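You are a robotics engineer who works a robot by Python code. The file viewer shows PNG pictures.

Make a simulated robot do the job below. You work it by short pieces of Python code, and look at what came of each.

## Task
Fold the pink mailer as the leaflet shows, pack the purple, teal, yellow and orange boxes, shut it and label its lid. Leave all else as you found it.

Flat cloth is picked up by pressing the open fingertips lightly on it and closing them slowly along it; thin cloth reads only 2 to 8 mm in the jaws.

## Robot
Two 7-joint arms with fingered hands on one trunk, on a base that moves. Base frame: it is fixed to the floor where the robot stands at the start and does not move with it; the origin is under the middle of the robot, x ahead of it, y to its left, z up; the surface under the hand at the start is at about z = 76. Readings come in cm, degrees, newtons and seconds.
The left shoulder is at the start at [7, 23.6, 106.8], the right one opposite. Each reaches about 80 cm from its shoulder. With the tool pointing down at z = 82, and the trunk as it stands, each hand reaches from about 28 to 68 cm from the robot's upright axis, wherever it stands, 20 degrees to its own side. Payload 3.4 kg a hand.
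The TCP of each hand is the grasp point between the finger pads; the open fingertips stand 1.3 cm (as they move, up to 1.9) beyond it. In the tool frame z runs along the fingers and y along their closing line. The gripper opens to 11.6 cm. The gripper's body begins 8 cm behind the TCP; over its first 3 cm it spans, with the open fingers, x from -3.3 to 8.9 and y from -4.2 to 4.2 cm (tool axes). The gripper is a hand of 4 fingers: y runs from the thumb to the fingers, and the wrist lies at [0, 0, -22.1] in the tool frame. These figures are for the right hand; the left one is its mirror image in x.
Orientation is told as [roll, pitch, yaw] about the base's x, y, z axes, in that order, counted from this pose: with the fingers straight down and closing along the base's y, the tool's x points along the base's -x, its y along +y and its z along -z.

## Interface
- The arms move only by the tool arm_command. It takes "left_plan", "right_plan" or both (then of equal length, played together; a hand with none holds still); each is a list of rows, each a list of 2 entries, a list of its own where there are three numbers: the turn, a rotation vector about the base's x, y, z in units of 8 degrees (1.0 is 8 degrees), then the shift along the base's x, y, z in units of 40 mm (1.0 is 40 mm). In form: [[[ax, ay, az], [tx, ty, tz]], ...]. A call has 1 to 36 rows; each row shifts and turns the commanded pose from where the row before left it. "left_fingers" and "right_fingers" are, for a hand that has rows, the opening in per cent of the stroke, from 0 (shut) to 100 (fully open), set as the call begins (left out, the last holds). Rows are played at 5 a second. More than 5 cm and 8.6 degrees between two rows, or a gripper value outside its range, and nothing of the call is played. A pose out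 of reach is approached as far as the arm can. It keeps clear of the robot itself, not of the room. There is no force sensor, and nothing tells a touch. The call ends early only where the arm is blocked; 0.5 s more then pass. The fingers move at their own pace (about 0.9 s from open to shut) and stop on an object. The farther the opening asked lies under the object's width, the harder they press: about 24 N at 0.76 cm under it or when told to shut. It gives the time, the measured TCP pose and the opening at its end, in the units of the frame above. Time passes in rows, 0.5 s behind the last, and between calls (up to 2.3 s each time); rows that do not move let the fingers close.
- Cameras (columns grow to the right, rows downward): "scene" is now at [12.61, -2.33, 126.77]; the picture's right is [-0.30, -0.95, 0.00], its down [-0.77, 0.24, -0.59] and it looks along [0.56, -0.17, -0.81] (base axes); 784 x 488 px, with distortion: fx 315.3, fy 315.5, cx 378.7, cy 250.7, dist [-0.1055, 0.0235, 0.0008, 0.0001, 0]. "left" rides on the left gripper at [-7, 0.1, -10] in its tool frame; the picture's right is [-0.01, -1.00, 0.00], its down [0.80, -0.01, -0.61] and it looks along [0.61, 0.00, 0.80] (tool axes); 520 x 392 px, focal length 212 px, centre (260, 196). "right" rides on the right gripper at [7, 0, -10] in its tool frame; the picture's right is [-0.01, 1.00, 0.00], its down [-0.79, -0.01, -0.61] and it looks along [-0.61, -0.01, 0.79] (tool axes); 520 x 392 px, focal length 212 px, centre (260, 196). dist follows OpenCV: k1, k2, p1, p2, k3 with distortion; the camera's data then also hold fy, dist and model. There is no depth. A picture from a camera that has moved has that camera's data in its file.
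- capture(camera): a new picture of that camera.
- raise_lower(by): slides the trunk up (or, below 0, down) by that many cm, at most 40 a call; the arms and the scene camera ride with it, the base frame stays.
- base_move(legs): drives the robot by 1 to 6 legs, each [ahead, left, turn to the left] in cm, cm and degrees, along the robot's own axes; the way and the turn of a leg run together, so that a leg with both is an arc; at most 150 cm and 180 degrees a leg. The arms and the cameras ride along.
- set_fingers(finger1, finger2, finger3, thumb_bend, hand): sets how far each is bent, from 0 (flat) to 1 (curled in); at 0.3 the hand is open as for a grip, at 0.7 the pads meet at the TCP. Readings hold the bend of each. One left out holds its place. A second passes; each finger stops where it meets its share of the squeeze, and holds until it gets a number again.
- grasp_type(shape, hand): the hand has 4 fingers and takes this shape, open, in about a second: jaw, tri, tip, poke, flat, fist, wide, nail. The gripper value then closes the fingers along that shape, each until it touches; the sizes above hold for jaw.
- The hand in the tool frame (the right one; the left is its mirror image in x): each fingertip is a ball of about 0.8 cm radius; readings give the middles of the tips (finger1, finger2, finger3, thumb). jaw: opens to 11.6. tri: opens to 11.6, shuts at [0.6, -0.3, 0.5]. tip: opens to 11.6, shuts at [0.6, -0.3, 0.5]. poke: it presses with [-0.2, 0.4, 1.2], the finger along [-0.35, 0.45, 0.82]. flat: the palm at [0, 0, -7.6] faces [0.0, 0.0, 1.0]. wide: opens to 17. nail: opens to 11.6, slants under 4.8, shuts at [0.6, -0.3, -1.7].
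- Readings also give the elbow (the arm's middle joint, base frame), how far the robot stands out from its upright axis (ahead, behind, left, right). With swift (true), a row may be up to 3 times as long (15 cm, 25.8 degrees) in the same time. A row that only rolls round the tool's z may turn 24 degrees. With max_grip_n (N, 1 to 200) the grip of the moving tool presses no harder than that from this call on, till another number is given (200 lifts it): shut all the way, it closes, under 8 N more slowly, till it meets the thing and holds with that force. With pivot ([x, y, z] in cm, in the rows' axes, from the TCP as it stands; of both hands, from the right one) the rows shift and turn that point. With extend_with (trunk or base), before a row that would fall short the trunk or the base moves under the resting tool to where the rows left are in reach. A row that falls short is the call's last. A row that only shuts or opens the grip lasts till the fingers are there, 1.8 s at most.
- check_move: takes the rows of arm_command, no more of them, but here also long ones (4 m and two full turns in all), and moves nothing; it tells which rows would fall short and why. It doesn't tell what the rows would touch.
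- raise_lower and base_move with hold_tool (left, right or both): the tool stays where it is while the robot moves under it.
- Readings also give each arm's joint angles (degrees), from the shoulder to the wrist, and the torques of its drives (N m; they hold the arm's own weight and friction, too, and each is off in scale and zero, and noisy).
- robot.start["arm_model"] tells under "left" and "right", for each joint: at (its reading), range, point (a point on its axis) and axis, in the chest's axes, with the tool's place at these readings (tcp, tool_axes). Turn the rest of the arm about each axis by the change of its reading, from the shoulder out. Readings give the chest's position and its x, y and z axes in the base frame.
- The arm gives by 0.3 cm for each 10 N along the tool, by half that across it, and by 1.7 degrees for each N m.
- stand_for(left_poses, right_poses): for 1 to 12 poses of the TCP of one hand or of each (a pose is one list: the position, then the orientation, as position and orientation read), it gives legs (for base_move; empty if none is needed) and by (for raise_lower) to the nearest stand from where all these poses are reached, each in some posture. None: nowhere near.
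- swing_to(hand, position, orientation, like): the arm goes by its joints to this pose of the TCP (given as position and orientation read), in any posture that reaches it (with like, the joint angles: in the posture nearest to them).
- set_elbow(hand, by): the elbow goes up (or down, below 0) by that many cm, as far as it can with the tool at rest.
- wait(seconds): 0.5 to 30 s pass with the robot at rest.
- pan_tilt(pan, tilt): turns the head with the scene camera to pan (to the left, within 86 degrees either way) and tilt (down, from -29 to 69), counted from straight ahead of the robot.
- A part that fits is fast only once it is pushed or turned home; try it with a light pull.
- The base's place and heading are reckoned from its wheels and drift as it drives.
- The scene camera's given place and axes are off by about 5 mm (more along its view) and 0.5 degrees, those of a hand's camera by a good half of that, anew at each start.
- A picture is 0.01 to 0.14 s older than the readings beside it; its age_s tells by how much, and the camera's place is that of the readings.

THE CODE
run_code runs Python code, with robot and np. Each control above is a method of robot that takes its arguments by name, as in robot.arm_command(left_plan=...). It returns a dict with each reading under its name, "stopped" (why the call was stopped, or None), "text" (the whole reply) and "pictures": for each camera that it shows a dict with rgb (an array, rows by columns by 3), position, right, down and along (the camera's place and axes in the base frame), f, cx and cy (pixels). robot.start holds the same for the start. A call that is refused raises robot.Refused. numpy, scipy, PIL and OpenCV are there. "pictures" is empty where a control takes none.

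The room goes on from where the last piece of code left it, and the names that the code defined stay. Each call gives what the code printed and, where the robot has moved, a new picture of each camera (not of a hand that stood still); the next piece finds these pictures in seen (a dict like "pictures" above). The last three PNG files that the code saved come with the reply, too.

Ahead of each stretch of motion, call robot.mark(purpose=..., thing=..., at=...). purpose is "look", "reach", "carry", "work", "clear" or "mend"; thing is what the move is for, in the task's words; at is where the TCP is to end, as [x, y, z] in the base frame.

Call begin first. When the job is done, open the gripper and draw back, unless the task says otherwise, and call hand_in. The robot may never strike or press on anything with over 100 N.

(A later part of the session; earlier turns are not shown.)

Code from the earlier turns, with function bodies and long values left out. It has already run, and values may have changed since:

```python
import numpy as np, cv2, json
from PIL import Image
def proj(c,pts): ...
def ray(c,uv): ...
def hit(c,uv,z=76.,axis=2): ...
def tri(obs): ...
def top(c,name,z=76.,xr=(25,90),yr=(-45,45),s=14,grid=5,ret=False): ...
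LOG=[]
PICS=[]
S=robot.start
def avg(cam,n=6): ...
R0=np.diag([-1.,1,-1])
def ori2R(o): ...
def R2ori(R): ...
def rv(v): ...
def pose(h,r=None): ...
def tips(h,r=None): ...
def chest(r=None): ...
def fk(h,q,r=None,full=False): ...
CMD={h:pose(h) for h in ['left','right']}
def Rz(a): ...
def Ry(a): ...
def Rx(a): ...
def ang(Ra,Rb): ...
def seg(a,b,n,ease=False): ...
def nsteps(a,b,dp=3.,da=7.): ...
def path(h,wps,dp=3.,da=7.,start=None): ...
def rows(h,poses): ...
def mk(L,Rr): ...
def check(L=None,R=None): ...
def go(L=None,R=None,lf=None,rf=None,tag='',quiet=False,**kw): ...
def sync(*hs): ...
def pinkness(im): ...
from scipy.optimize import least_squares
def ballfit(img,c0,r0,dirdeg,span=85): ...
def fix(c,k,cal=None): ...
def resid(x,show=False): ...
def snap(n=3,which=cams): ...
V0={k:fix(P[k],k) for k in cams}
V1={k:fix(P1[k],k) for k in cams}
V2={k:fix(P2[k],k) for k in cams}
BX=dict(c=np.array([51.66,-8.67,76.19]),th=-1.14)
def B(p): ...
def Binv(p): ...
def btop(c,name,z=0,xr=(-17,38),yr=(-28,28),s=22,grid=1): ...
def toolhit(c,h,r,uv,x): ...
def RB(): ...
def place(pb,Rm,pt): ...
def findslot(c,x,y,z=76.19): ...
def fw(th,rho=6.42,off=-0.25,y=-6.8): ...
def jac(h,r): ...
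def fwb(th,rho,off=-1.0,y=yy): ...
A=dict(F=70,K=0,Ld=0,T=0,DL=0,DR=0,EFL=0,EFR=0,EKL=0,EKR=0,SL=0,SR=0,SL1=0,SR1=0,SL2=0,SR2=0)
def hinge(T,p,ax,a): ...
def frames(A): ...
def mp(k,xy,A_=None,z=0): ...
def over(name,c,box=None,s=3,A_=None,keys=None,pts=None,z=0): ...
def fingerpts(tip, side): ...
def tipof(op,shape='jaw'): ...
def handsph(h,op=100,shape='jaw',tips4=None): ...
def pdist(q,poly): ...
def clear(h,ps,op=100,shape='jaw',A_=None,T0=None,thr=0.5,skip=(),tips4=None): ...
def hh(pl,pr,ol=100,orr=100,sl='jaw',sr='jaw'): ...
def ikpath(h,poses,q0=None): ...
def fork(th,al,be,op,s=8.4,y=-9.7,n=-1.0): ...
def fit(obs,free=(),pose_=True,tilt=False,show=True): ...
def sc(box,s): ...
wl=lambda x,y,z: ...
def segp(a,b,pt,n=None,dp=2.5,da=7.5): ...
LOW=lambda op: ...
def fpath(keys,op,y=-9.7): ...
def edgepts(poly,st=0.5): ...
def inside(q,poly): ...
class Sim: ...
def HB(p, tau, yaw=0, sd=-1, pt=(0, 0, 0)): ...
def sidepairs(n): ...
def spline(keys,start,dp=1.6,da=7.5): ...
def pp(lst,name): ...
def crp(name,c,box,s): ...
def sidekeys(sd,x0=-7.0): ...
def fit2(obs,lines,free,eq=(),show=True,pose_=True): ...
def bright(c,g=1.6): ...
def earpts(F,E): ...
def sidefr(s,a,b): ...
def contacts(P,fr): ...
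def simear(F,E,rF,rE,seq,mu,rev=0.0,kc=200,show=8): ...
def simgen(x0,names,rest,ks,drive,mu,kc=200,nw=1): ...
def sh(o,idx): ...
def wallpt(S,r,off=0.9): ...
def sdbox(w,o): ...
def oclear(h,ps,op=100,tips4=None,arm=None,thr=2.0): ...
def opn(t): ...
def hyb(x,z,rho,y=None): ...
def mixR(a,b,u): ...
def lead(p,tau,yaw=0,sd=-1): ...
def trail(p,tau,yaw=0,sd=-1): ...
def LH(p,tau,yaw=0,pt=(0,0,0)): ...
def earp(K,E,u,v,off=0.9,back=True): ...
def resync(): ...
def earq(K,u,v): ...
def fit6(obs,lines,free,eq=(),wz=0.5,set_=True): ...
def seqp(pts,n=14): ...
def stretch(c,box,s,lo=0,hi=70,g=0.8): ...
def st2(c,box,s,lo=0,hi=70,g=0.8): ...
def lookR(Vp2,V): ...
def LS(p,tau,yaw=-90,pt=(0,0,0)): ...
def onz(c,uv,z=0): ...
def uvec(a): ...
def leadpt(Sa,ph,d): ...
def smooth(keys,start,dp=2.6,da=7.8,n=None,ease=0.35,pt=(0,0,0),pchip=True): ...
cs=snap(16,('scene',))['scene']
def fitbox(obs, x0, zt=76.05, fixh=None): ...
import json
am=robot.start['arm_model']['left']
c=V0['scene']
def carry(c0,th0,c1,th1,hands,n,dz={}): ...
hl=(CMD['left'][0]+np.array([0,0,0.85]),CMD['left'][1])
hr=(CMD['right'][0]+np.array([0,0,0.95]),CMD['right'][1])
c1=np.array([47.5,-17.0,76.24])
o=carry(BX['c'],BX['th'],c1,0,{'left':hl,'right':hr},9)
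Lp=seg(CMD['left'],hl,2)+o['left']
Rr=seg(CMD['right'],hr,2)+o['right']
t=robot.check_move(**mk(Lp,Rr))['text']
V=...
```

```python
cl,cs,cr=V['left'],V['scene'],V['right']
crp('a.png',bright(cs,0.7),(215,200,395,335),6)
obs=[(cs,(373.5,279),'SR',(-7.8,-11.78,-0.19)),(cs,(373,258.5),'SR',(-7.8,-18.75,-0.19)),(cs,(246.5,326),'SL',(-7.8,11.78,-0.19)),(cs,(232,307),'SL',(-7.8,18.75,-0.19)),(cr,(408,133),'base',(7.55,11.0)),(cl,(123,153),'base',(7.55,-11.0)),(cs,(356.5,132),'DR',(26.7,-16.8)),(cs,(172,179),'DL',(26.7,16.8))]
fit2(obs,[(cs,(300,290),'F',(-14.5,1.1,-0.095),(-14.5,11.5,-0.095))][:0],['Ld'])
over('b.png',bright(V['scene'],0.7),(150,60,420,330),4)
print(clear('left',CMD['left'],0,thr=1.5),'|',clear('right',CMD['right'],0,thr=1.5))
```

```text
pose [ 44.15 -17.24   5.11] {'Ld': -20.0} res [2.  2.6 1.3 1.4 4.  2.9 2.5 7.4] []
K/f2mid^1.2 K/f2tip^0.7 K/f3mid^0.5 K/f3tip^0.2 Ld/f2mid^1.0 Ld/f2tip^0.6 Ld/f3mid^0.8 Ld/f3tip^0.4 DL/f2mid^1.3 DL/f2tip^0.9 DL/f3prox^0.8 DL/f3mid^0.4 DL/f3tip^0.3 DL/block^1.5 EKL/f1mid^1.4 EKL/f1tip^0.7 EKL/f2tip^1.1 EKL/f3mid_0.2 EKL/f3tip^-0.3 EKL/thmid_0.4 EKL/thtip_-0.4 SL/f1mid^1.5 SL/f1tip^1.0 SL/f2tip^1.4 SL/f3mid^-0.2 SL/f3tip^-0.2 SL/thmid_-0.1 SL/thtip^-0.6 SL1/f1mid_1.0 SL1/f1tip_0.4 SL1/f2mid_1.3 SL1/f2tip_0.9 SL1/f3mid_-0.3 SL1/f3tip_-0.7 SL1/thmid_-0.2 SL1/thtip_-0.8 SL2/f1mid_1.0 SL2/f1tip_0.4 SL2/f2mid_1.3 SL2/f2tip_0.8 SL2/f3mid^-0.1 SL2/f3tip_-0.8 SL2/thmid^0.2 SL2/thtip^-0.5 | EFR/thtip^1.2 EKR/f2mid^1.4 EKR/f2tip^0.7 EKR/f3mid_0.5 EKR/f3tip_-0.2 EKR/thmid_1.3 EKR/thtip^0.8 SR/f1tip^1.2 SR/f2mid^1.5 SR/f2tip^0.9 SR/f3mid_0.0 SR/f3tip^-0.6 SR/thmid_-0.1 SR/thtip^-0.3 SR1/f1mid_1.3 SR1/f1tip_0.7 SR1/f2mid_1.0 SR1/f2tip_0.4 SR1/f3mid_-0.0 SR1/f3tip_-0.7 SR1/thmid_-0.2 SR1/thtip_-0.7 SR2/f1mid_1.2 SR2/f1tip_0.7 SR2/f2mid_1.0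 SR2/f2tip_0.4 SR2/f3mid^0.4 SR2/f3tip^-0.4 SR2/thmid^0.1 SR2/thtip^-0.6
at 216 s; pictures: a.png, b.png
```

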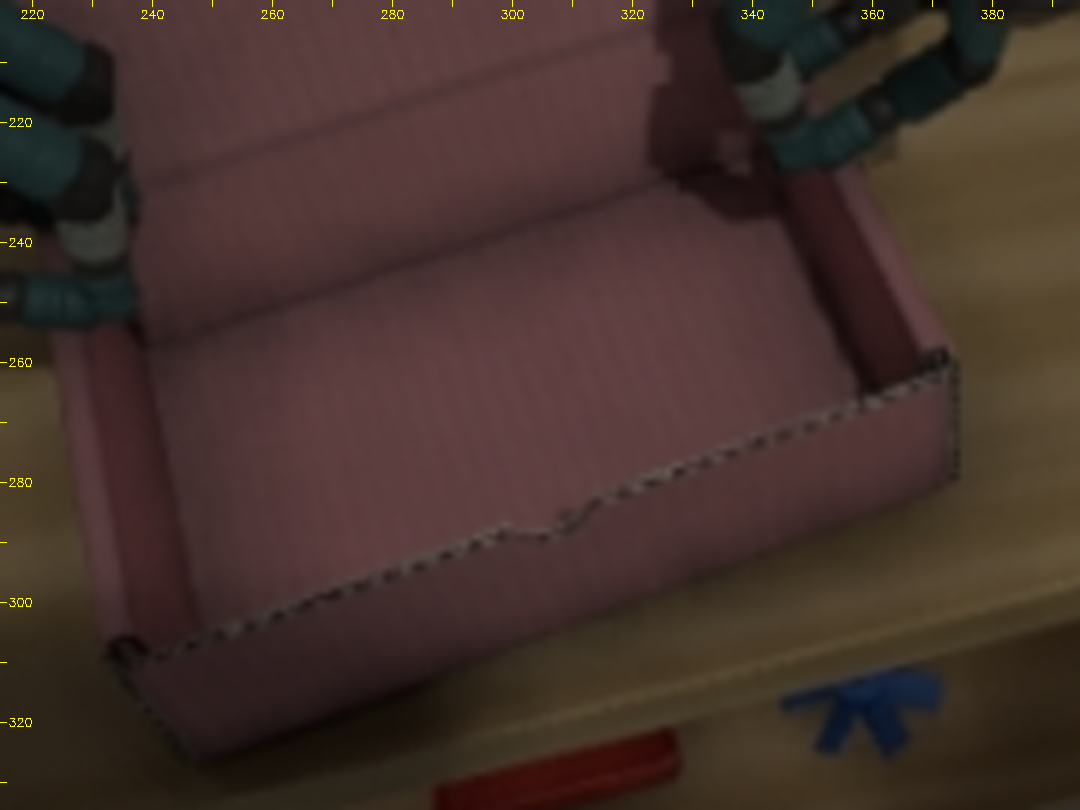

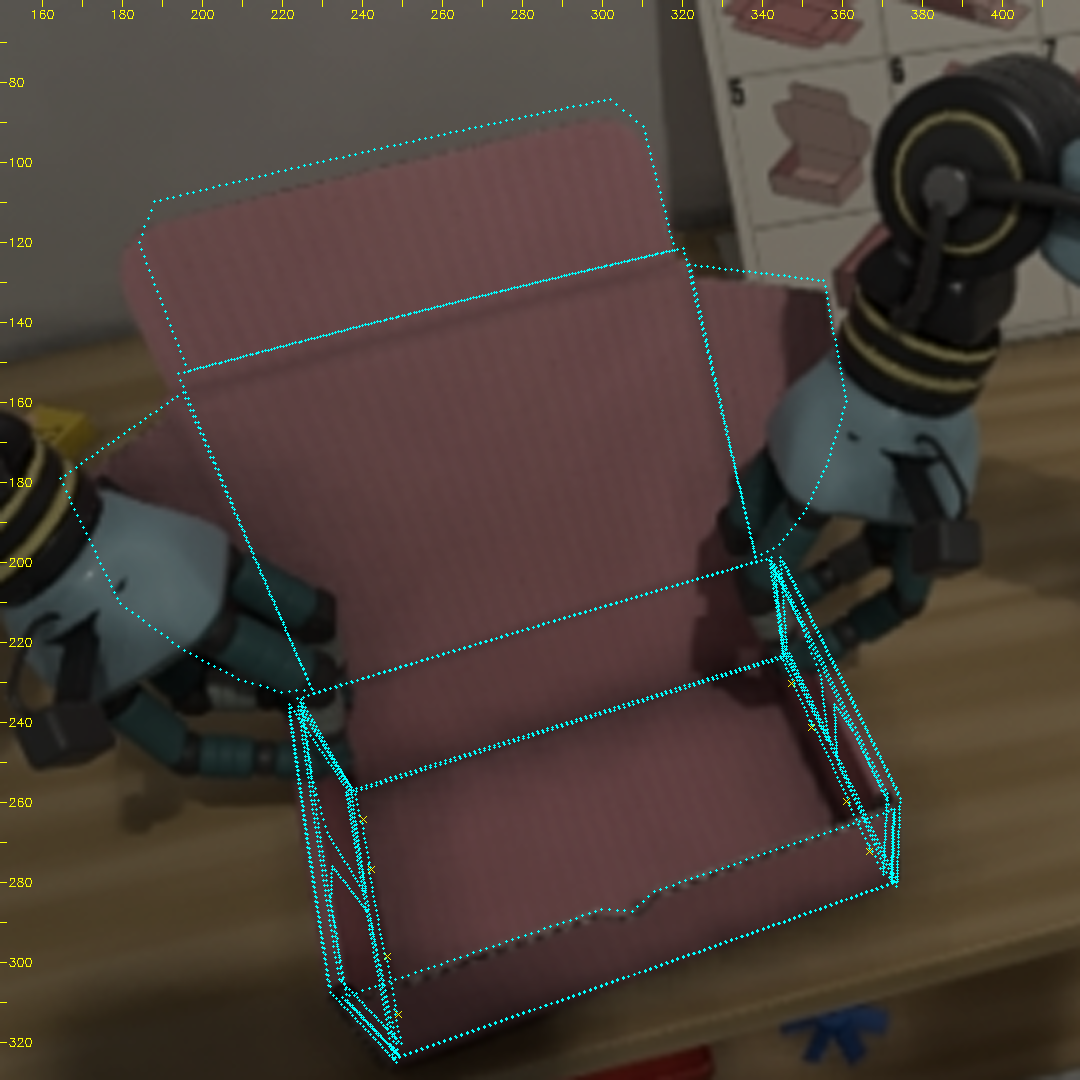

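```python
cs=V['scene']
crp('a.png',bright(cs,0.6),(150,280,520,488),3)
crp('b.png',bright(V0['scene'],0.6),(200,270,570,488),3)
crp('c.png',bright(cs,0.8),(415,178,490,235),12)
```

```text
at 216 s; pictures: a.png, b.png, c.png
```

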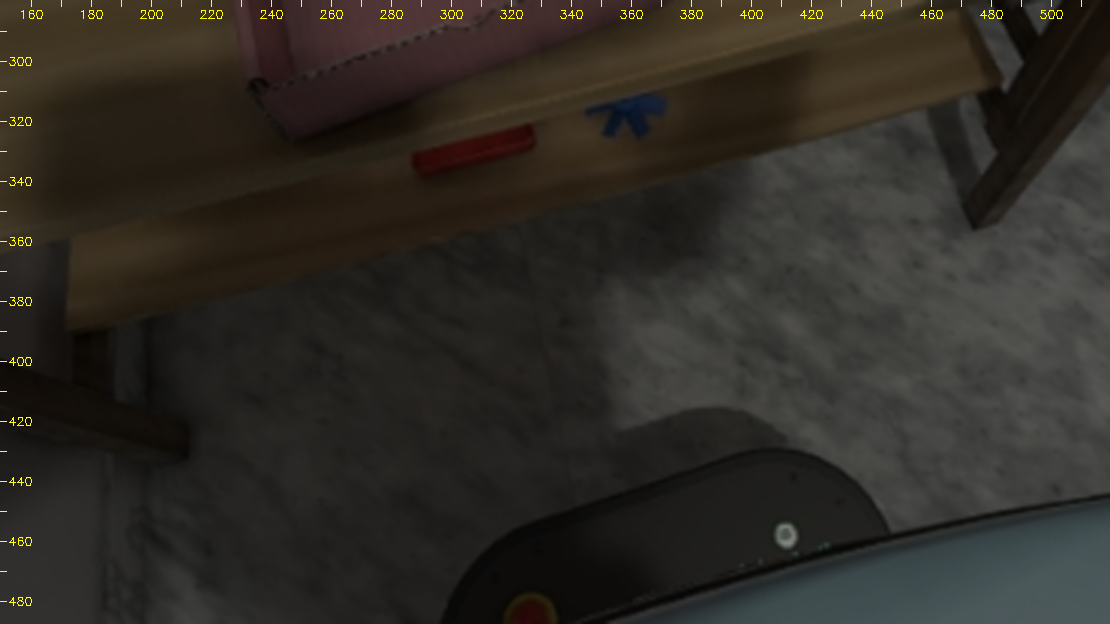

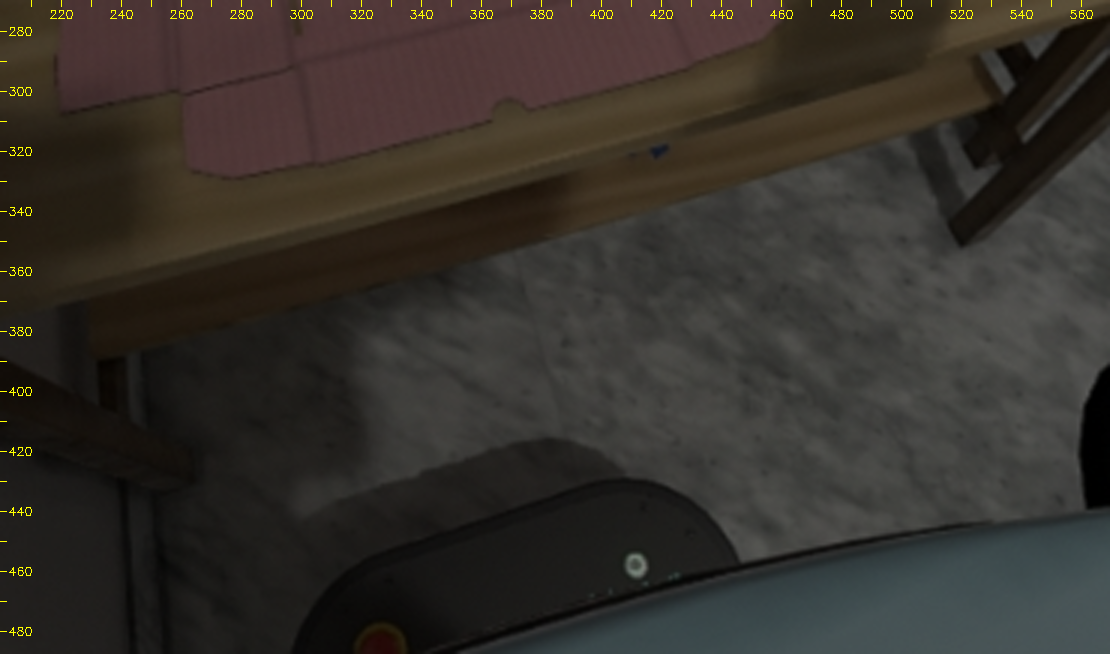

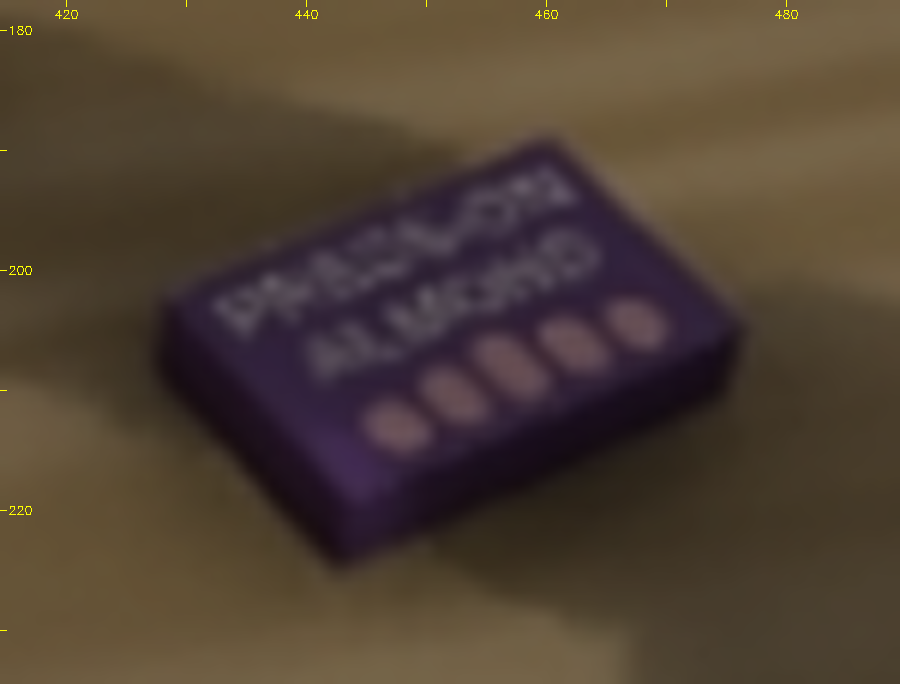

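```python
print('shelf L',tri([(cs,(171.5,390)),(V0['scene'],(230,389.5))]),'R',tri([(cs,(483,308.5)),(V0['scene'],(533,305))]))
print('legs',hit(cs,np.array([(211,431),(475,355)]),0).round(1))
ol=np.array([(298,486),(308,466),(325,454),(360,442),(395,430.5),(410,429),(425,433),(437,443),(446,456)])
for z in (15,25,35): print(z,(hit(cs,ol,z)[:,:2]-np.array(S['robot x, y, heading'][:2])).round(0).tolist())
print([k for k in S.keys()])
PU=fitbox([(cs,(428.3,202.3),(1,1,1)),(cs,(460.3,188.7),(1,-1,1)),(cs,(476.8,204.6),(-1,-1,1)),(cs,(444.3,219.3),(-1,1,1)),(cs,(442.5,225.3),(-1,1,0)),(cs,(474.8,210.8),(-1,-1,0)),(cs,(427.3,208),(1,1,0))],[50,-51,12,5.7,8.7,2])
# hand-camera views of purple
for i,(s_,v) in enumerate(PICS):
    if 'right' in v:
        c=v['right']; d=np.array([50,-51,77])-c['position']
        if d@c['along']>5:
            u=proj(c,np.array([50,-51,77.]))[0]
            if 25<u[0]<495 and 20<u[1]<300: print(i,np.round(c['position'],0),u.round(0),round(np.linalg.norm(d)))
```

```text
shelf L (array([47.57168231, 35.98726825, 23.76955047]), [0.3287773661147497, 0.3571049486022665]) R (array([ 44.96644755, -73.09456423,  22.42397811]), [0.02085785792497948, 0.059435585432755365])
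legs [[ 37.5  33.9   0. ]
 [ 35.1 -71.1   0. ]]
15 [[16.0, 21.0], [21.0, 17.0], [23.0, 12.0], [23.0, 0.0], [23.0, -11.0], [21.0, -16.0], [19.0, -20.0], [15.0, -23.0], [11.0, -24.0]]
25 [[16.0, 19.0], [20.0, 15.0], [22.0, 10.0], [22.0, -0.0], [22.0, -10.0], [21.0, -15.0], [18.0, -19.0], [15.0, -21.0], [11.0, -22.0]]
35 [[16.0, 17.0], [19.0, 14.0], [21.0, 9.0], [21.0, -0.0], [21.0, -10.0], [20.0, -14.0], [18.0, -17.0], [15.0, -19.0], [11.0, -20.0]]
['stopped', 'text', 'clock', 'left_position', 'left_orientation', 'left_opening', 'left_shape', 'left_bend', 'left_fingertips', 'left_joint angles', 'left_joint torques', 'left_elbow', 'right_position', 'right_orientation', 'right_opening', 'right_shape', 'right_bend', 'right_fingertips', 'right_joint angles', 'right_joint torques', 'right_elbow', "left joints allow a turn about the tool's z of", "right joints allow a turn about the tool's z of", 'trunk travel left (down, up)', 'robot x, y, heading', 'stands out', 'chest position', 'chest axes', 'head pan, tilt', 'pictures']
[ 49.96 -51.42  11.85   5.78   8.92   1.89] [0.2 0.1 0.1 0.2 0.2 0.1 0.1]
49 [ 35. -29.  89.] [ 37. 151.] 30
51 [ 35. -29.  89.] [ 37. 152.] 30
at 216 s; pictures: none, as the robot has not moved
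```

```python
def RG(a,b,h='left'):  # approach azimuth a, pitch b, camera on the near/lower side
    return Rz(a)@Ry(-b)@(Rz(180) if h=='left' else np.eye(3))@R0
def tob(ps,stand):
    x,y,hd=S['robot x, y, heading']; Rr_=Rz(hd-stand[2]); return (np.array([x,y,0])+Rr_@(ps[0]-np.array([stand[0],stand[1],0])),Rr_@ps[1])
ST=(16,-12,-18)
A['Ld']=-17
lowp=np.array([-1.9,0,0.5])
gT=(np.array([89.8,29.4,77.0])-RG(41,28)@lowp,RG(41,28)); print(gT[0], (gT[1]@np.array([0,0,1])).round(2), gT[1]@np.array([-1,0,0]))
pT=place((0,-4,1.0),RG(BX['th']-90,28),lowp)
gY=(np.array([84.2,14.4,77.6]),RG(-33,6)); pY=place((0,-4,3.4),RG(BX['th']-90,6),(0,0,0))
up=lambda p,d: (p[0]+np.array([0,0,d]),p[1])
preL=(np.array([70,14,90.]),RG(35,28))
seq=[preL,up(gT,5),gT,up(gT,10),(np.array([62,8,92.]),RG(-20,28)),(np.array([45,-6,90.]),RG(-65,28)),up(pT,9),pT,up(pT,10),(np.array([50,0,92.]),RG(-65,20)),up(gY,7),gY,up(gY,10),(np.array([50,0,92.]),RG(-65,10)),up(pY,7),pY]
Lp=spline([tob(p,ST) for p in seq],CMD['left'],30,60); print(len(Lp))
print(robot.check_move(**mk(Lp,None))['text'][:600])
Lp=spline([tob(p,ST) for p in seq],CMD['left'],4,10); ik=ikpath('left',Lp)
x,y,hd=S['robot x, y, heading']; W=lambda p: np.array([ST[0],ST[1],0])+Rz(ST[2]-hd)@(p-np.array([x,y,0]))
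for (q,el,wr,e),p in list(zip(ik,Lp))[::5]: print(W(p[0]).round(0),q.round(0),W(el).round(0),W(wr).round(0),round(e,3))
```

```text
[90.88894377 30.34660438 78.33346977] [ 0.35  0.31 -0.88] [-0.66636901 -0.57926574 -0.46947156]
20
left hand would fall short: row 7, 8, 9, 10, 11, 12, 13, 18, 19 (row 7: joint 4 at its end (1 is at the shoulder); short by 0.5 cm and 1.0 degrees; another posture of the arm reaches the last pose; with extend_with the robot looks for a place from which the rows are in reach)
left fingertips at the last pose, as now bent (base frame): [[23.6, -17.1, 78.8], [25.2, -20.6, 79.2], [25.9, -20.2, 79.8], [24.4, -16.8, 79.3]]
[ 70. -13.  85.] [  57.   41.  -47.   94. -103.   96.  137.] [54. 17. 96.] [ 71.  -6. 106.] 0.0
[70.  6. 89.] [  50.   72.  -40.  122. -113.   99.  169.] [ 47.  29. 102.] [ 63.   5. 109.] 0.0
[79. 21. 87.] [  47.   77.  -41.  100. -124.   90.  163.] [ 45.  31. 103.] [ 71.  15. 107.] 0.0
[91. 30. 81.] [  63.   52.  -45.   43. -138.   73.  135.] [ 53.  22. 100.] [ 83.  24. 100.] 0.0
[88. 28. 89.] [  61.   63.  -41.   66. -132.   85.  136.] [ 50.  26. 102.] [ 79.  22. 108.] 0.0
[74. 17. 91.] [  41.   99.  -38.  119. -103.   70.  139.] [ 38.  34. 110.] [ 63.  16. 110.] 0.0
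[59.  6. 92.] [ 51. 117. -43. 150. -88.  57. 125.] [ 31.  34. 115.] [ 50.  10. 111.] 0.0
[45. -6. 90.] [ 49.  97. -34. 168. -88.  64. 120.] [ 39.  34. 109.] [ 41.   3. 110.] 0.0
[ 45. -23.  88.] [  53.   31.  -60.  142. -118.   94.  118.] [53. 13. 93.] [ 44. -12. 107.] 0.0
[ 45. -23.  85.] [  50.   33.  -63.  141. -123.   91.  116.] [52. 14. 92.] [ 44. -12. 105.] 0.0
[48. -8. 91.] [ 41.  69. -27. 156. -91.  90. 114.] [ 46.  29. 100.] [ 46.   1. 111.] 0.0
[60.  4. 90.] [ 14. 117. -13. 135. -68.  57.  87.] [ 37.  31. 119.] [ 57.   9. 111.] 0.0
[77. 12. 86.] [-39. 124.  19.  88. -59.  61.  78.] [ 48.  25. 118.] [ 75.  14. 108.] 0.0
[84. 14. 81.] [-64. 134.  28.  59. -48.  61.  69.] [ 54.  20. 113.] [ 82.  16. 103.] 0.0
[74. 10. 89.] [-29. 123.  17.  97. -61.  65.  81.] [ 46.  26. 119.] [ 72.  12. 111.] 0.0
[57.  3. 91.] [  8. 112.   1. 138. -69.  71.  95.] [ 39.  32. 117.] [ 55.   6. 113.] 0.0
[ 47. -11.  89.] [-26. 141.  44. 145. -61.  51. 112.] [ 46.  19. 126.] [ 46.  -8. 111.] 0.0
[ 45. -21.  80.] [-46. 177.  49. 127. -68.  34. 121.] [ 50.   1. 124.] [ 44. -19. 102.] 0.0
at 216 s; pictures: scene
```

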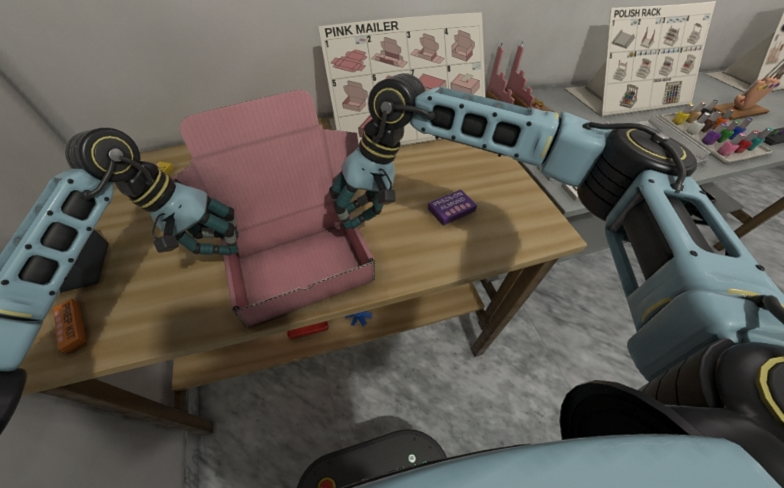

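```python
def RU(a,b): return Rz(a)@Ry(-b)@R0     # left hand, camera on the far/upper side
ST=(17,-16,-5)
lowp=np.array([1.9,0,0.5]); bT=40
ax=np.array([np.cos(np.radians(41)),np.sin(np.radians(41)),0])
gT=(np.array([89.8,29.4,77.0])-1.0*ax-RU(41,bT)@lowp,RU(41,bT)); print(gT[0],(gT[1]@np.array([-1,0,0])).round(2))
pT=place((0,-3.0,1.0),RU(BX['th']-90,bT),lowp)
gY=(np.array([84.2,14.4,77.0])-RU(-33,28)@lowp,RU(-33,28)); pY=place((0,-4,2.8),RU(BX['th']-90,28),lowp)
def WP(wr,a,b): R_=RU(a,b); return (np.array(wr,float)+R_@np.array([0,0,22.1]),R_)
preL=WP((60,12,107),30,40)
tr1=WP((63,19,106),-45,38); tr2=WP((51.5,13,106),-108,38); tr3=WP((49,-3,105),-104,38)
seq=[preL,up(gT,4),gT,up(gT,7),tr1,tr2,tr3,up(pT,8),pT,up(pT,9),tr3,tr2,tr1,up(gY,5),gY,up(gY,8),tr1,tr2,tr3,up(pY,7),pY]
Lp=spline([tob(p,ST) for p in seq],CMD['left'],30,50); print(len(Lp))
print(robot.check_move(**mk(Lp,None))['text'][:600])
W=lambda p: np.array([ST[0],ST[1],0])+Rz(ST[2]-hd)@(p-np.array([x,y,0]))
sh=W(np.array([x+7,y+23.6,106.8]))
for p in seq: print(p[0].round(0),round(np.linalg.norm(p[0]-p[1][:,2]*22.1-sh),1),clear('left',p,60,thr=1.5,skip=('base',)),oclear('left',p,60))
Lp=spline([tob(p,ST) for p in seq],CMD['left'],4,10); ik=ikpath('left',Lp)
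for (q,el,wr,e),p in list(zip(ik,Lp))[::7]: print(W(p[0]).round(0),q.round(0),W(el).round(0),W(wr).round(0),round(e,3))
```

```text
[89.90119949 29.48797137 78.60431868] [0.58 0.5  0.64]
28
left hand would fall short: row 13, 14, 15, 16 (row 13: joint 4 at its end (1 is at the shoulder); short by 3.1 cm and 11.0 degrees; another posture of the arm reaches the last pose; with extend_with the robot looks for a place from which the rows are in reach)
left fingertips at the last pose, as now bent (base frame): [[24.6, -24.5, 80.7], [23.9, -21.2, 78.9], [23.1, -21.1, 79.4], [23.7, -24.4, 81.1]]
[72. 19. 90.] 34.3  
[90. 29. 83.] 55.2  
[90. 29. 79.] 55.9 table/f2tip 0.2 
[90. 29. 86.] 54.9  
[73.  9. 89.] 38.9  
[47.  0. 89.] 26.2 DL/f1prox^1.0 DL/f1mid^1.2 DL/f2prox^0.9 DL/f2mid^0.0 DL/f2tip^0.2 
[ 46. -16.  88.] 25.0  
[ 45. -21.  87.] 22.4  
[ 45. -21.  79.] 24.8 table/f2tip 0.4 
[ 45. -21.  88.] 22.3  
[ 46. -16.  88.] 25.0  
[47.  0. 89.] 26.2 DL/f1prox^1.0 DL/f1mid^1.2 DL/f2prox^0.9 DL/f2mid^0.0 DL/f2tip^0.2 
[73.  9. 89.] 38.9  
[85. 14. 83.] 52.3  
[85. 14. 78.] 52.9 table/f2tip 0.2 
[85. 14. 86.] 52.1  
[73.  9. 89.] 38.9  
[47.  0. 89.] 26.2 DL/f1prox^1.0 DL/f1mid^1.2 DL/f2prox^0.9 DL/f2mid^0.0 DL/f2tip^0.2 
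[ 46. -16.  88.] 25.0  
[ 45. -23.  87.] 26.1  
[ 45. -23.  80.] 27.0  
[71. -6. 84.] [  62.   33.  -50.   82. -101.  100.  119.] [49. 18. 97.] [ 73.   0. 105.] 0.0
[72.  6. 87.] [  75.   41.  -65.   87. -112.  113.   57.] [ 49.  21. 102.] [ 71.   1. 109.] 0.0
[72. 17. 90.] [  76.   72.  -74.  116. -129.   91.   -3.] [ 39.  31. 105.] [ 61.  10. 107.] 0.0
[90. 29. 83.] [  76.   43.  -77.   47. -133.   62.  -32.] [ 49.  21. 102.] [ 79.  20. 100.] 0.0
[82. 21. 87.] [  73.   71.  -74.   92. -117.   57.  -55.] [ 40.  30. 104.] [ 68.  20. 104.] 0.0
[65.  7. 89.] [  70.   88.  -71.  116.  -70.   57. -126.] [ 32.  33. 106.] [ 59.  19. 106.] 0.0
[47. -6. 88.] [  70.   82.  -72.  142.  -66.   64. -139.] [ 35.  33. 105.] [ 51.   7. 106.] 0.0
[ 45. -21.  79.] [  62.   48.  -92.  142. -131.   52.  -72.] [46. 23. 97.] [43. -7. 96.] 0.0
[ 46. -10.  88.] [  73.   75.  -76.  142.  -71.   61. -129.] [ 38.  31. 105.] [ 50.   3. 105.] 0.0
[62.  5. 89.] [  72.   90.  -74.  121.  -65.   59. -134.] [ 31.  34. 107.] [ 58.  18. 106.] 0.0
[85. 14. 83.] [  78.   51.  -76.   62.  -89.   64. -110.] [ 47.  24. 103.] [ 77.  19. 103.] 0.0
[76. 10. 88.] [  75.   74.  -73.   98.  -85.   58. -106.] [ 38.  31. 105.] [ 66.  19. 106.] 0.0
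[51.  1. 89.] [  71.   95.  -73.  133.  -57.   67. -152.] [ 29.  34. 107.] [ 53.  15. 106.] 0.0
[ 45. -18.  88.] [ 76.  51. -80. 142. -93.  62. -94.] [ 47.  24. 103.] [ 47.  -6. 106.] 0.0
at 216 s; pictures: scene
```

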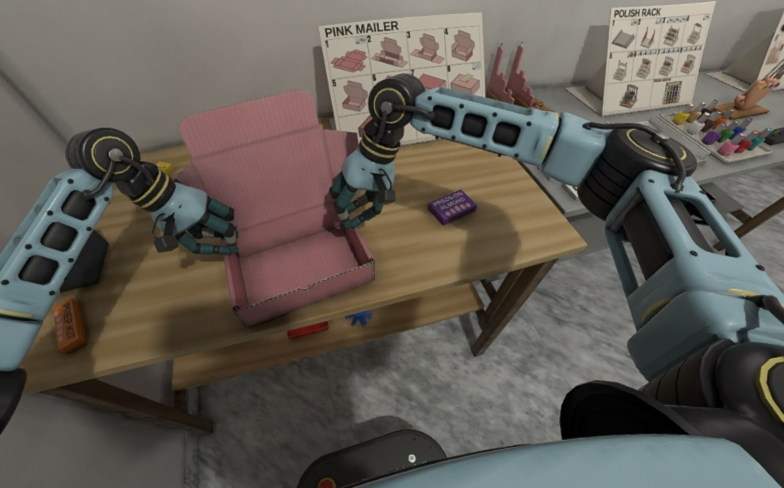

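```python
print(Binv(tips('left')).round(2),Binv(tips('right')).round(2))
over('a.png',bright(V['right'],0.7),None,2,keys=['base','K','SR','SR1','SR2','SL2'])
over('b.png',bright(V['left'],0.7),None,2,keys=['base','K','SL','SL1','SL2','SR2'])
BX0=dict(BX); BX['c']=np.array([47.5,-22,76.24]); BX['th']=0
pT=place((0,-3.0,1.0),RU(BX['th']-90,bT),lowp); pY=place((0,-4,2.8),RU(BX['th']-90,28),lowp)
tr1=WP((63,17,106),-50,38); tr2=WP((52,9,106),-98,38); tr3=WP((49.5,-5,105),-95,38)
seq=[preL,up(gT,4),gT,up(gT,7),tr1,tr2,tr3,up(pT,8),pT,up(pT,9),tr3,tr2,tr1,up(gY,5),gY,up(gY,8),tr1,tr2,tr3,up(pY,7),pY]
Lp=spline([tob(p,ST) for p in seq],CMD['left'],30,50); print(len(Lp))
print(robot.check_move(**mk(Lp,None))['text'][:300])
for p in seq[:10]: print(p[0].round(0),round(np.linalg.norm(p[0]-p[1][:,2]*22.1-sh),1),clear('left',p,60,thr=1.5,skip=('base',)),oclear('left',p,60))
BX.update(BX0)
```

```text
[[ 3.25 10.19  7.54]
 [ 6.88  9.7   7.5 ]
 [ 7.13 10.69  7.77]
 [ 3.36 11.19  7.64]] [[  0.53 -10.17   7.79]
 [  4.33 -10.59   7.66]
 [  4.24 -11.33   7.82]
 [  0.49 -11.08   7.79]]
25
every row is in reach
left fingertips at the last pose, as now bent (base frame): [[27.7, -29.1, 80.7], [27.3, -25.8, 78.9], [26.5, -25.6, 79.4], [26.9, -28.9, 81.1]]
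[72. 19. 90.] 34.3  
[90. 29. 83.] 55.2  
[90. 29. 79.] 55.9 table/f2tip 0.2 
[90. 29. 86.] 54.9  
[72.  7. 89.] 38.3  
[50. -4. 89.] 26.0  
[ 48. -19.  88.] 26.3  
[ 48. -26.  87.] 28.7  
[ 48. -26.  79.] 30.6 table/f2tip 0.4 
[ 48. -26.  88.] 28.6
at 216 s; pictures: scene, a.png, b.png
```

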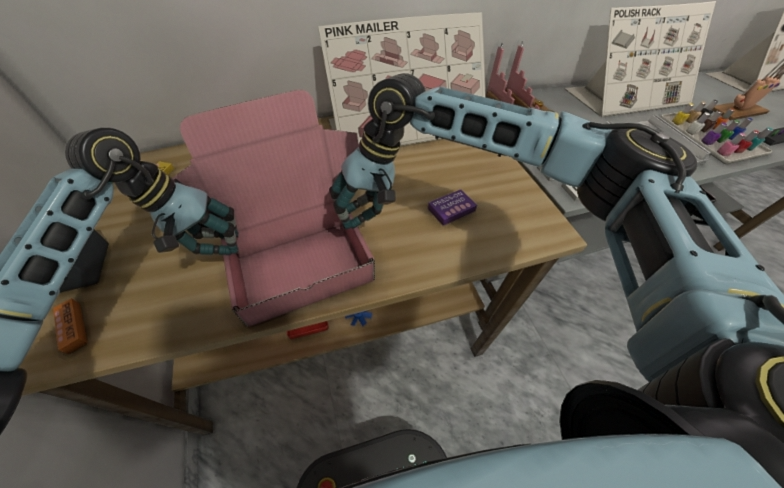

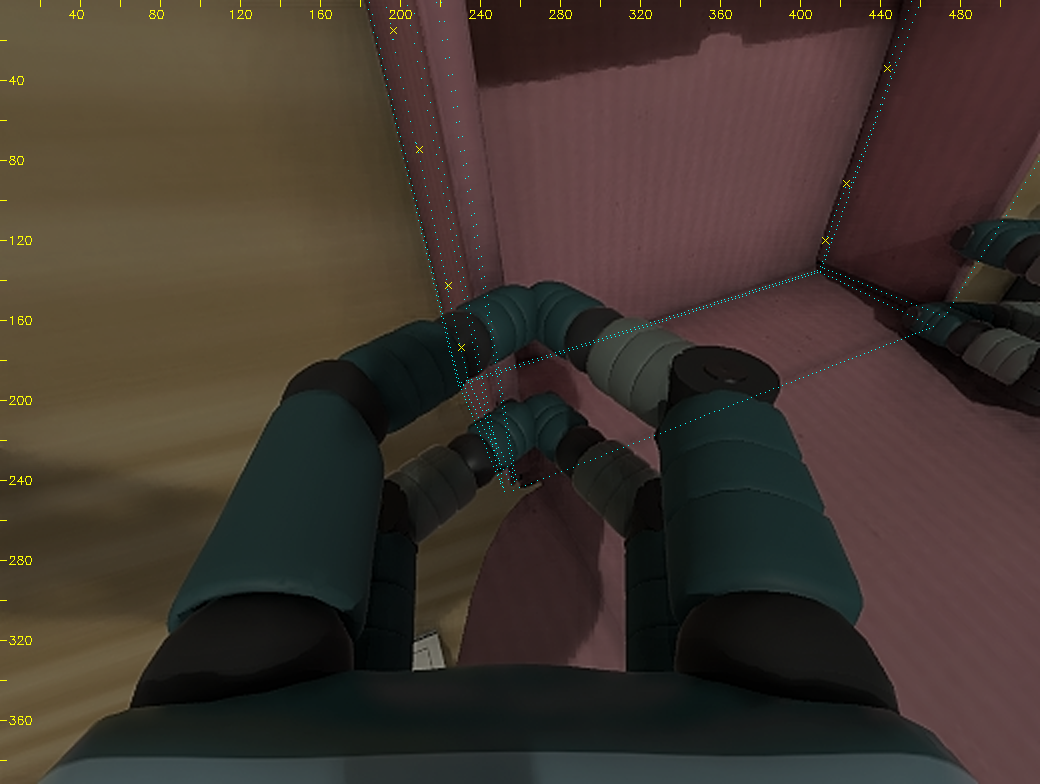

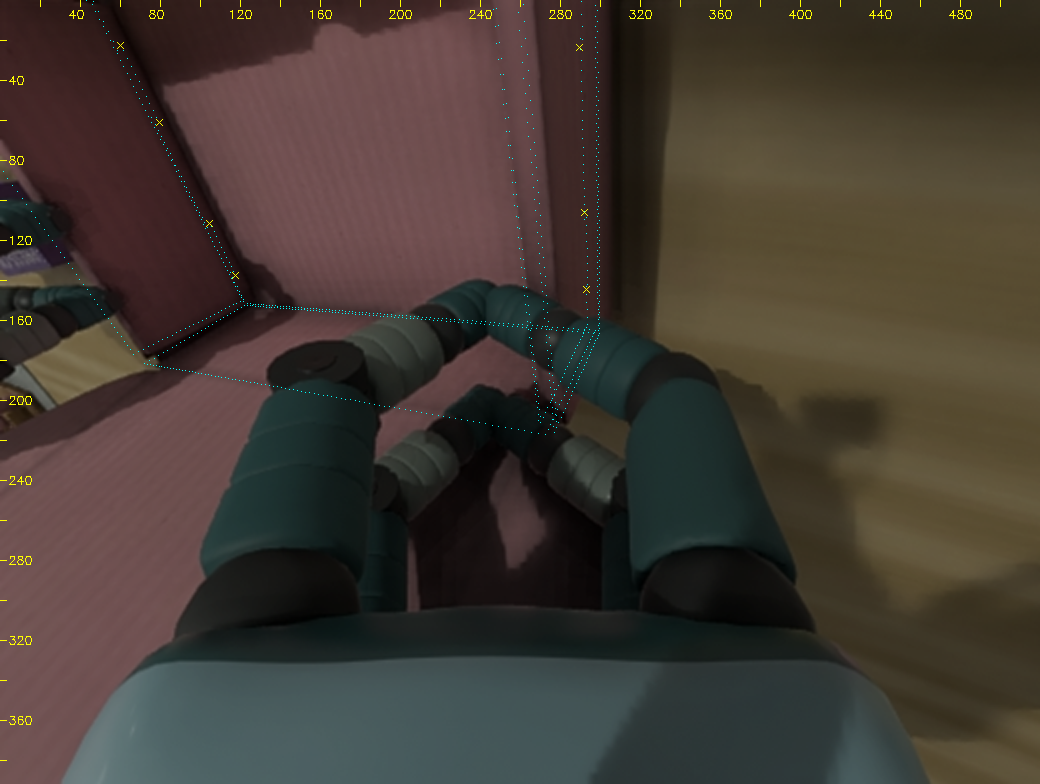

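```python
BX['c']=np.array([43.95,-17.05,76.24])
hl=(CMD['left'][0]+np.array([0,0.15,-0.5]),CMD['left'][1]); hr=(CMD['right'][0]+np.array([0,0,-0.45]),CMD['right'][1])
c1=np.array([47.5,-22.0,76.24]); o=carry(BX['c'],BX['th'],c1,0,{'left':hl,'right':hr},6)
Lp=seg(CMD['left'],hl,2)+o['left']; Rr=seg(CMD['right'],hr,2)+o['right']
t=robot.check_move(**mk(Lp,Rr))['text']; print(t[:30])
if t.startswith('every'):
    robot.mark(purpose='carry',thing='pink mailer: slide it square and well onto the table',at=[float(v) for v in Rr[-1][0].round(1)])
    r=go(L=Lp,R=Rr,tag='slide box 2')
    BX['c']=c1; BX['th']=0
    V=snap(6)
    over('a.png',bright(V['right'],0.7),None,2)
    over('b.png',bright(V['scene'],0.7),(170,60,440,330),4)
    over('c.png',bright(V['left'],0.7),None,2)
```

```text
every row is in reach
left fin
left p [ 52.85 -10.94  83.77] ori [22.2, -0.5, 172.9] err [0.02 0.1  0.25] [-0.1  0.5  0. ] open 0.0 elb [27.56, 11.12, 97.99] q [67.6, 18.7, -52.6, 62.8, -103.3, 94.6, 119.0]
right p [ 50.03 -33.09  84.12] ori [22.4, 0.1, -4.7] err [-0.02  0.27  0.45] [0.4 0.1 0.4] open 0.01 elb [23.88, -58.73, 104.28] q [82.7, 42.7, -83.2, 83.2, -79.3, 75.5, 132.9]
at 218 s; pictures: scene, right, left, a.png, b.png, c.png
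```

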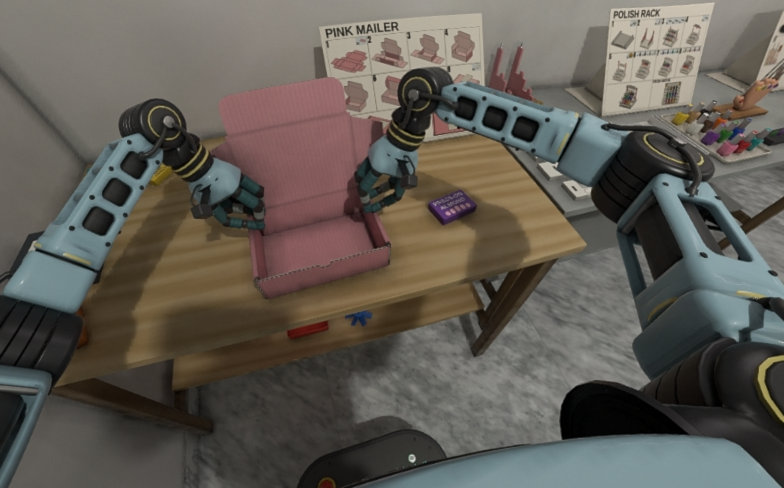

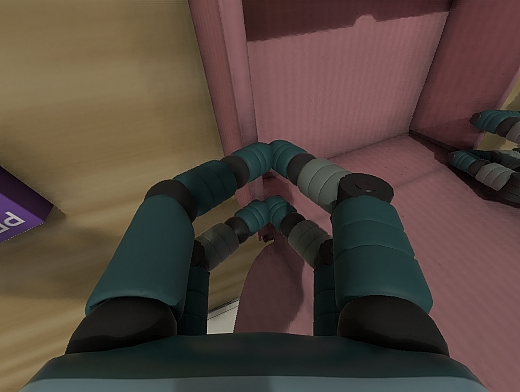

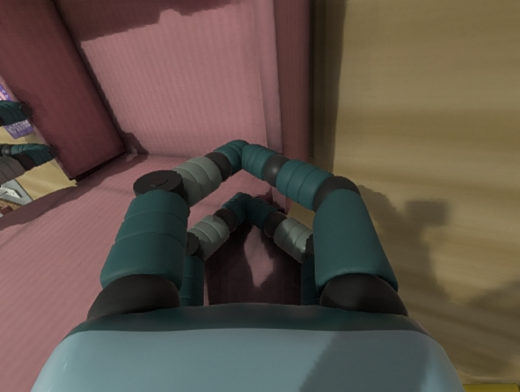

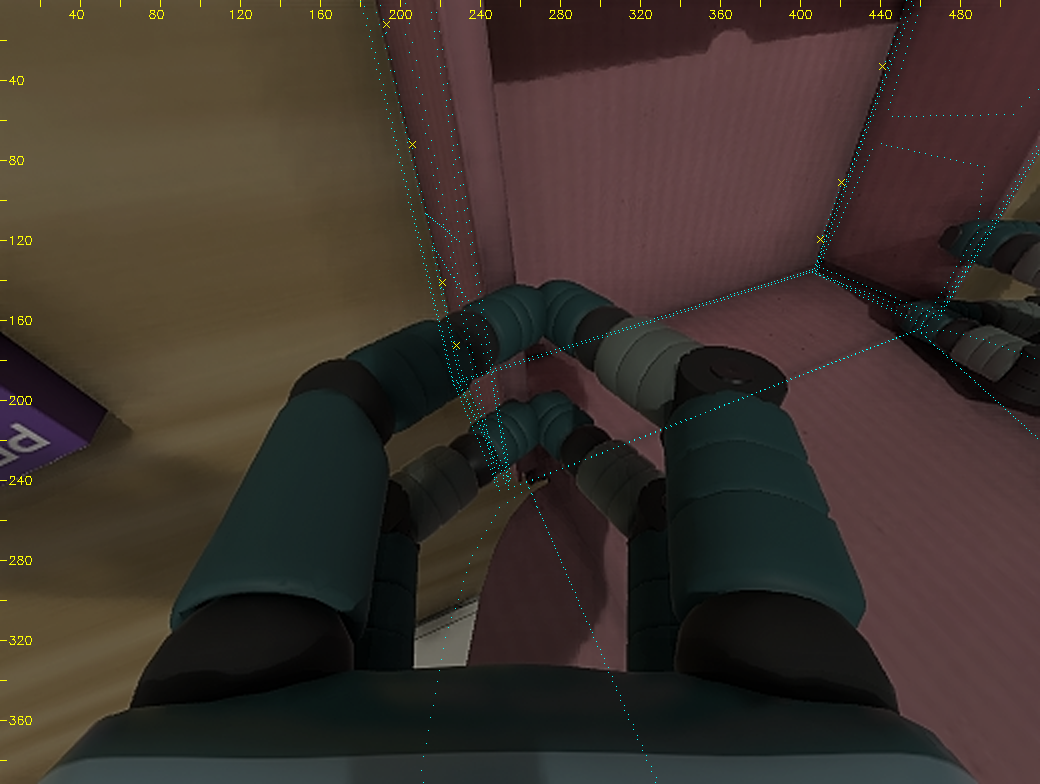

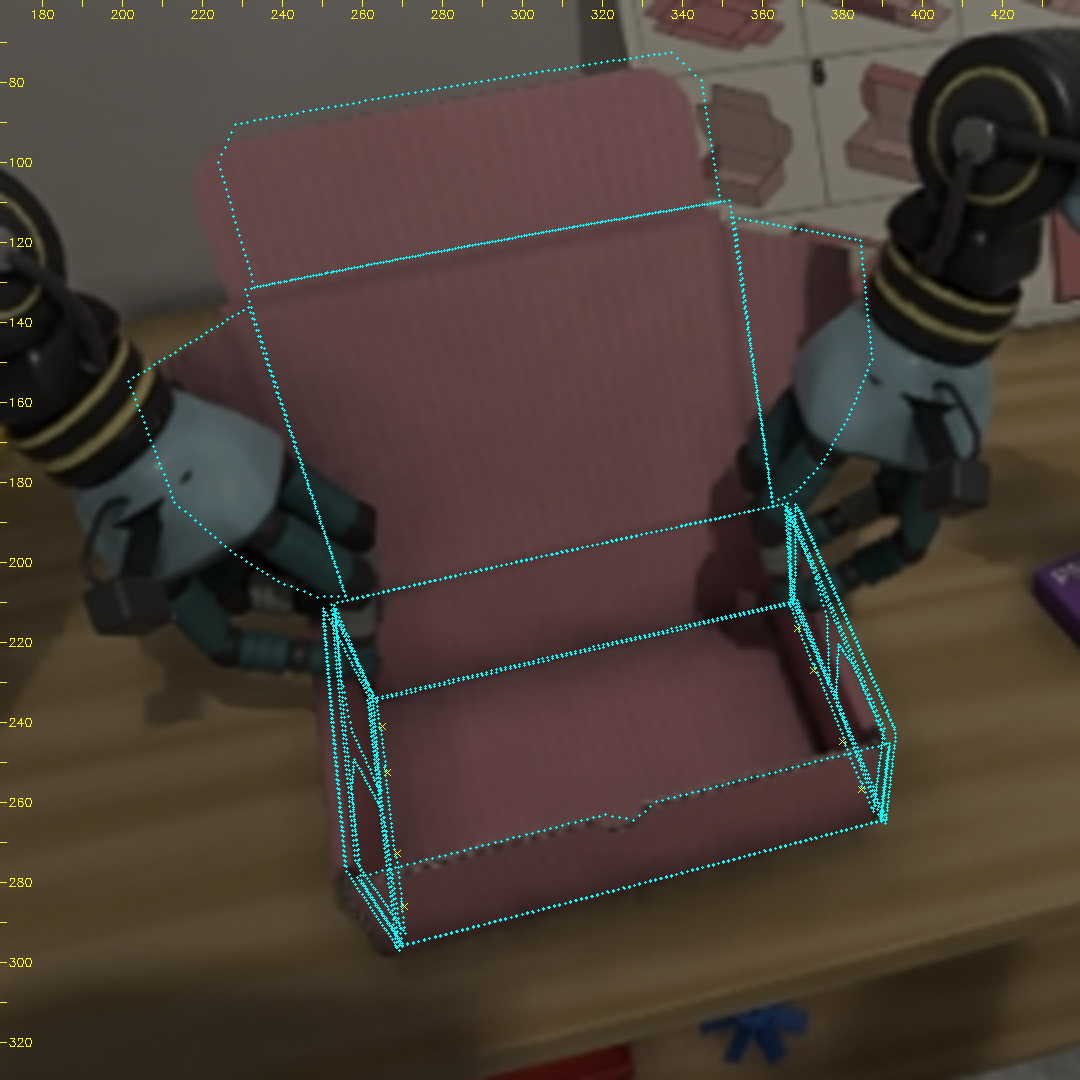

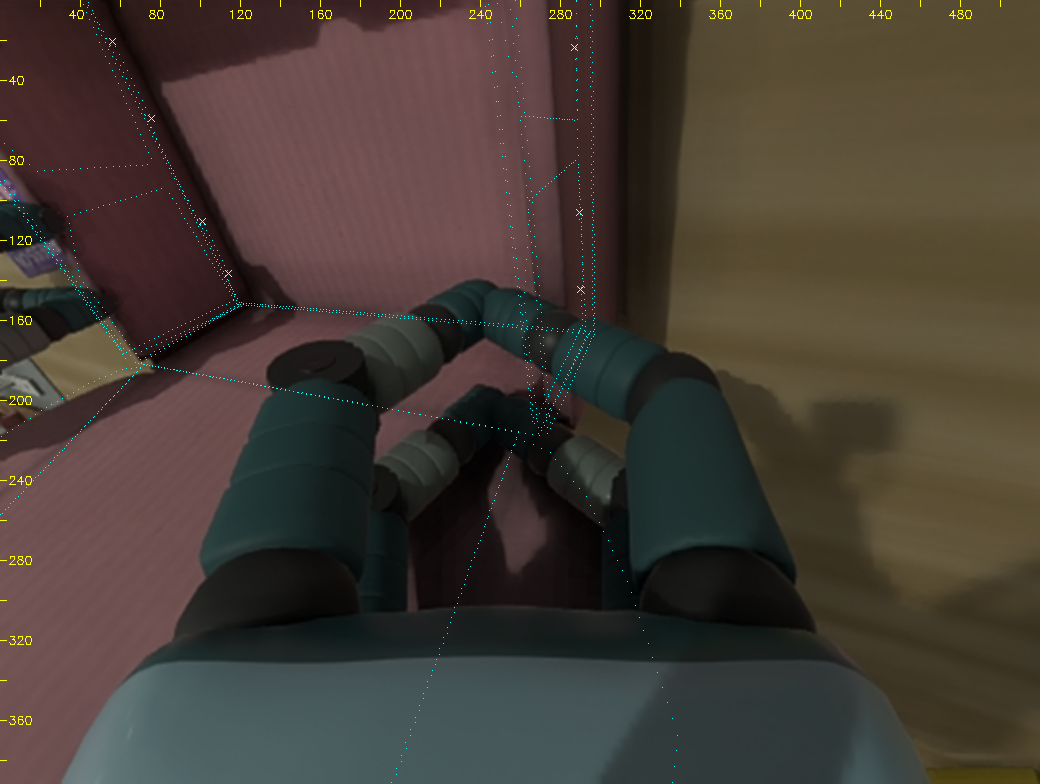

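```python
BX['c']=np.array([47.3,-21.5,76.24]); A['Ld']=-17
Rp=Rz(PU[2]+90)@R0
hovP=(np.array([PU[0],PU[1],85.0]),Rp)
Rr=smooth([(np.array([48.6,-33.6,86.6]),Rz(0)@Rx(19)@R0),(np.array([47.2,-41.5,88.3]),Rz(38)@Rx(10)@R0),(np.array([49.0,-49.3,87.3]),Rz(82)@Rx(2)@R0),hovP],CMD['right'],2.5,8,n=20)
pl0=tob(preL,ST)
Lp=smooth([(np.array([51.0,-10.3,86.4]),Rz(170)@Rx(20)@R0),(np.array([46.5,-2.5,89.5]),mixR(CMD['left'][1],pl0[1],0.28)),(np.array([45.5,10,90.3]),mixR(CMD['left'][1],pl0[1],0.64)),pl0],CMD['left'],2.8,8,n=20)
print(robot.check_move(**mk(Lp,Rr))['text'][:200])
for a_,b_ in list(zip(Lp,Rr))[1:12]: print(clear('left',a_,0,thr=0.8),'|',clear('right',b_,0,thr=0.8))
ik=ikpath('left',Lp); print([e[1].round(0).tolist() for e in ik[::4]],ik[-1][0].round(0))
```

```text
Traceback (most recent call last):
  File "code168", line 6, in <module>
    Lp=smooth([(np.array([51.0,-10.3,86.4]),Rz(170)@Rx(20)@R0),(np.array([46.5,-2.5,89.5]),mixR(CMD['left'][1],pl0[1],0.28)),(np.array([45.5,10,90.3]),mixR(CMD['left'][1],pl0[1],0.64)),pl0],CMD['left'],2.8,8,n=20)
  File "code145", line 15, in smooth
    raise ValueError('rows too long')
ValueError: rows too long
at 218 s; pictures: none, as the robot has not moved
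```

```python
print(ang(CMD['left'][1],pl0[1]))
RL=lambda u: mixR(CMD['left'][1],pl0[1],u)
Lp=smooth([(np.array([51.0,-10.3,86.4]),RL(0.04)),(np.array([46.5,-2.5,89.5]),RL(0.28)),(np.array([45.5,10,90.3]),RL(0.64)),pl0],CMD['left'],2.8,8)
n=len(Lp); print(n)
Rr=smooth([(np.array([48.6,-33.6,86.6]),Rz(0)@Rx(19)@R0),(np.array([47.2,-41.5,88.3]),Rz(38)@Rx(10)@R0),(np.array([49.0,-49.3,87.3]),Rz(82)@Rx(2)@R0),hovP],CMD['right'],2.5,8,n=n)
print(robot.check_move(**mk(Lp,Rr))['text'][:200])
for a_,b_ in list(zip(Lp,Rr))[1:12]: print(clear('left',a_,0,thr=0.8),'|',clear('right',b_,0,thr=0.8))
ik=ikpath('left',Lp); print([e[1].round(0).tolist() for e in ik[::4]],ik[-1][0].round(0))
```

```text
148.52243959534673
22
every row is in reach
left fingertips at the last pose, as now bent (base frame): [[48.2, 23.2, 90.8], [45.9, 21.4, 88.4], [46.0, 20.6, 88.8], [48.3, 22.3, 91.1]]
right fingertips at the last pose, as
 | 
 | 
 | 
 | 
 | 
 | 
 | 
 | 
 | 
 | 
 | 
[[27.0, 12.0, 99.0], [27.0, 15.0, 100.0], [26.0, 18.0, 102.0], [23.0, 22.0, 103.0], [18.0, 27.0, 104.0], [12.0, 31.0, 105.0]] [  76.   77.  -75.  119. -131.   84.  -13.]
at 218 s; pictures: scene
```

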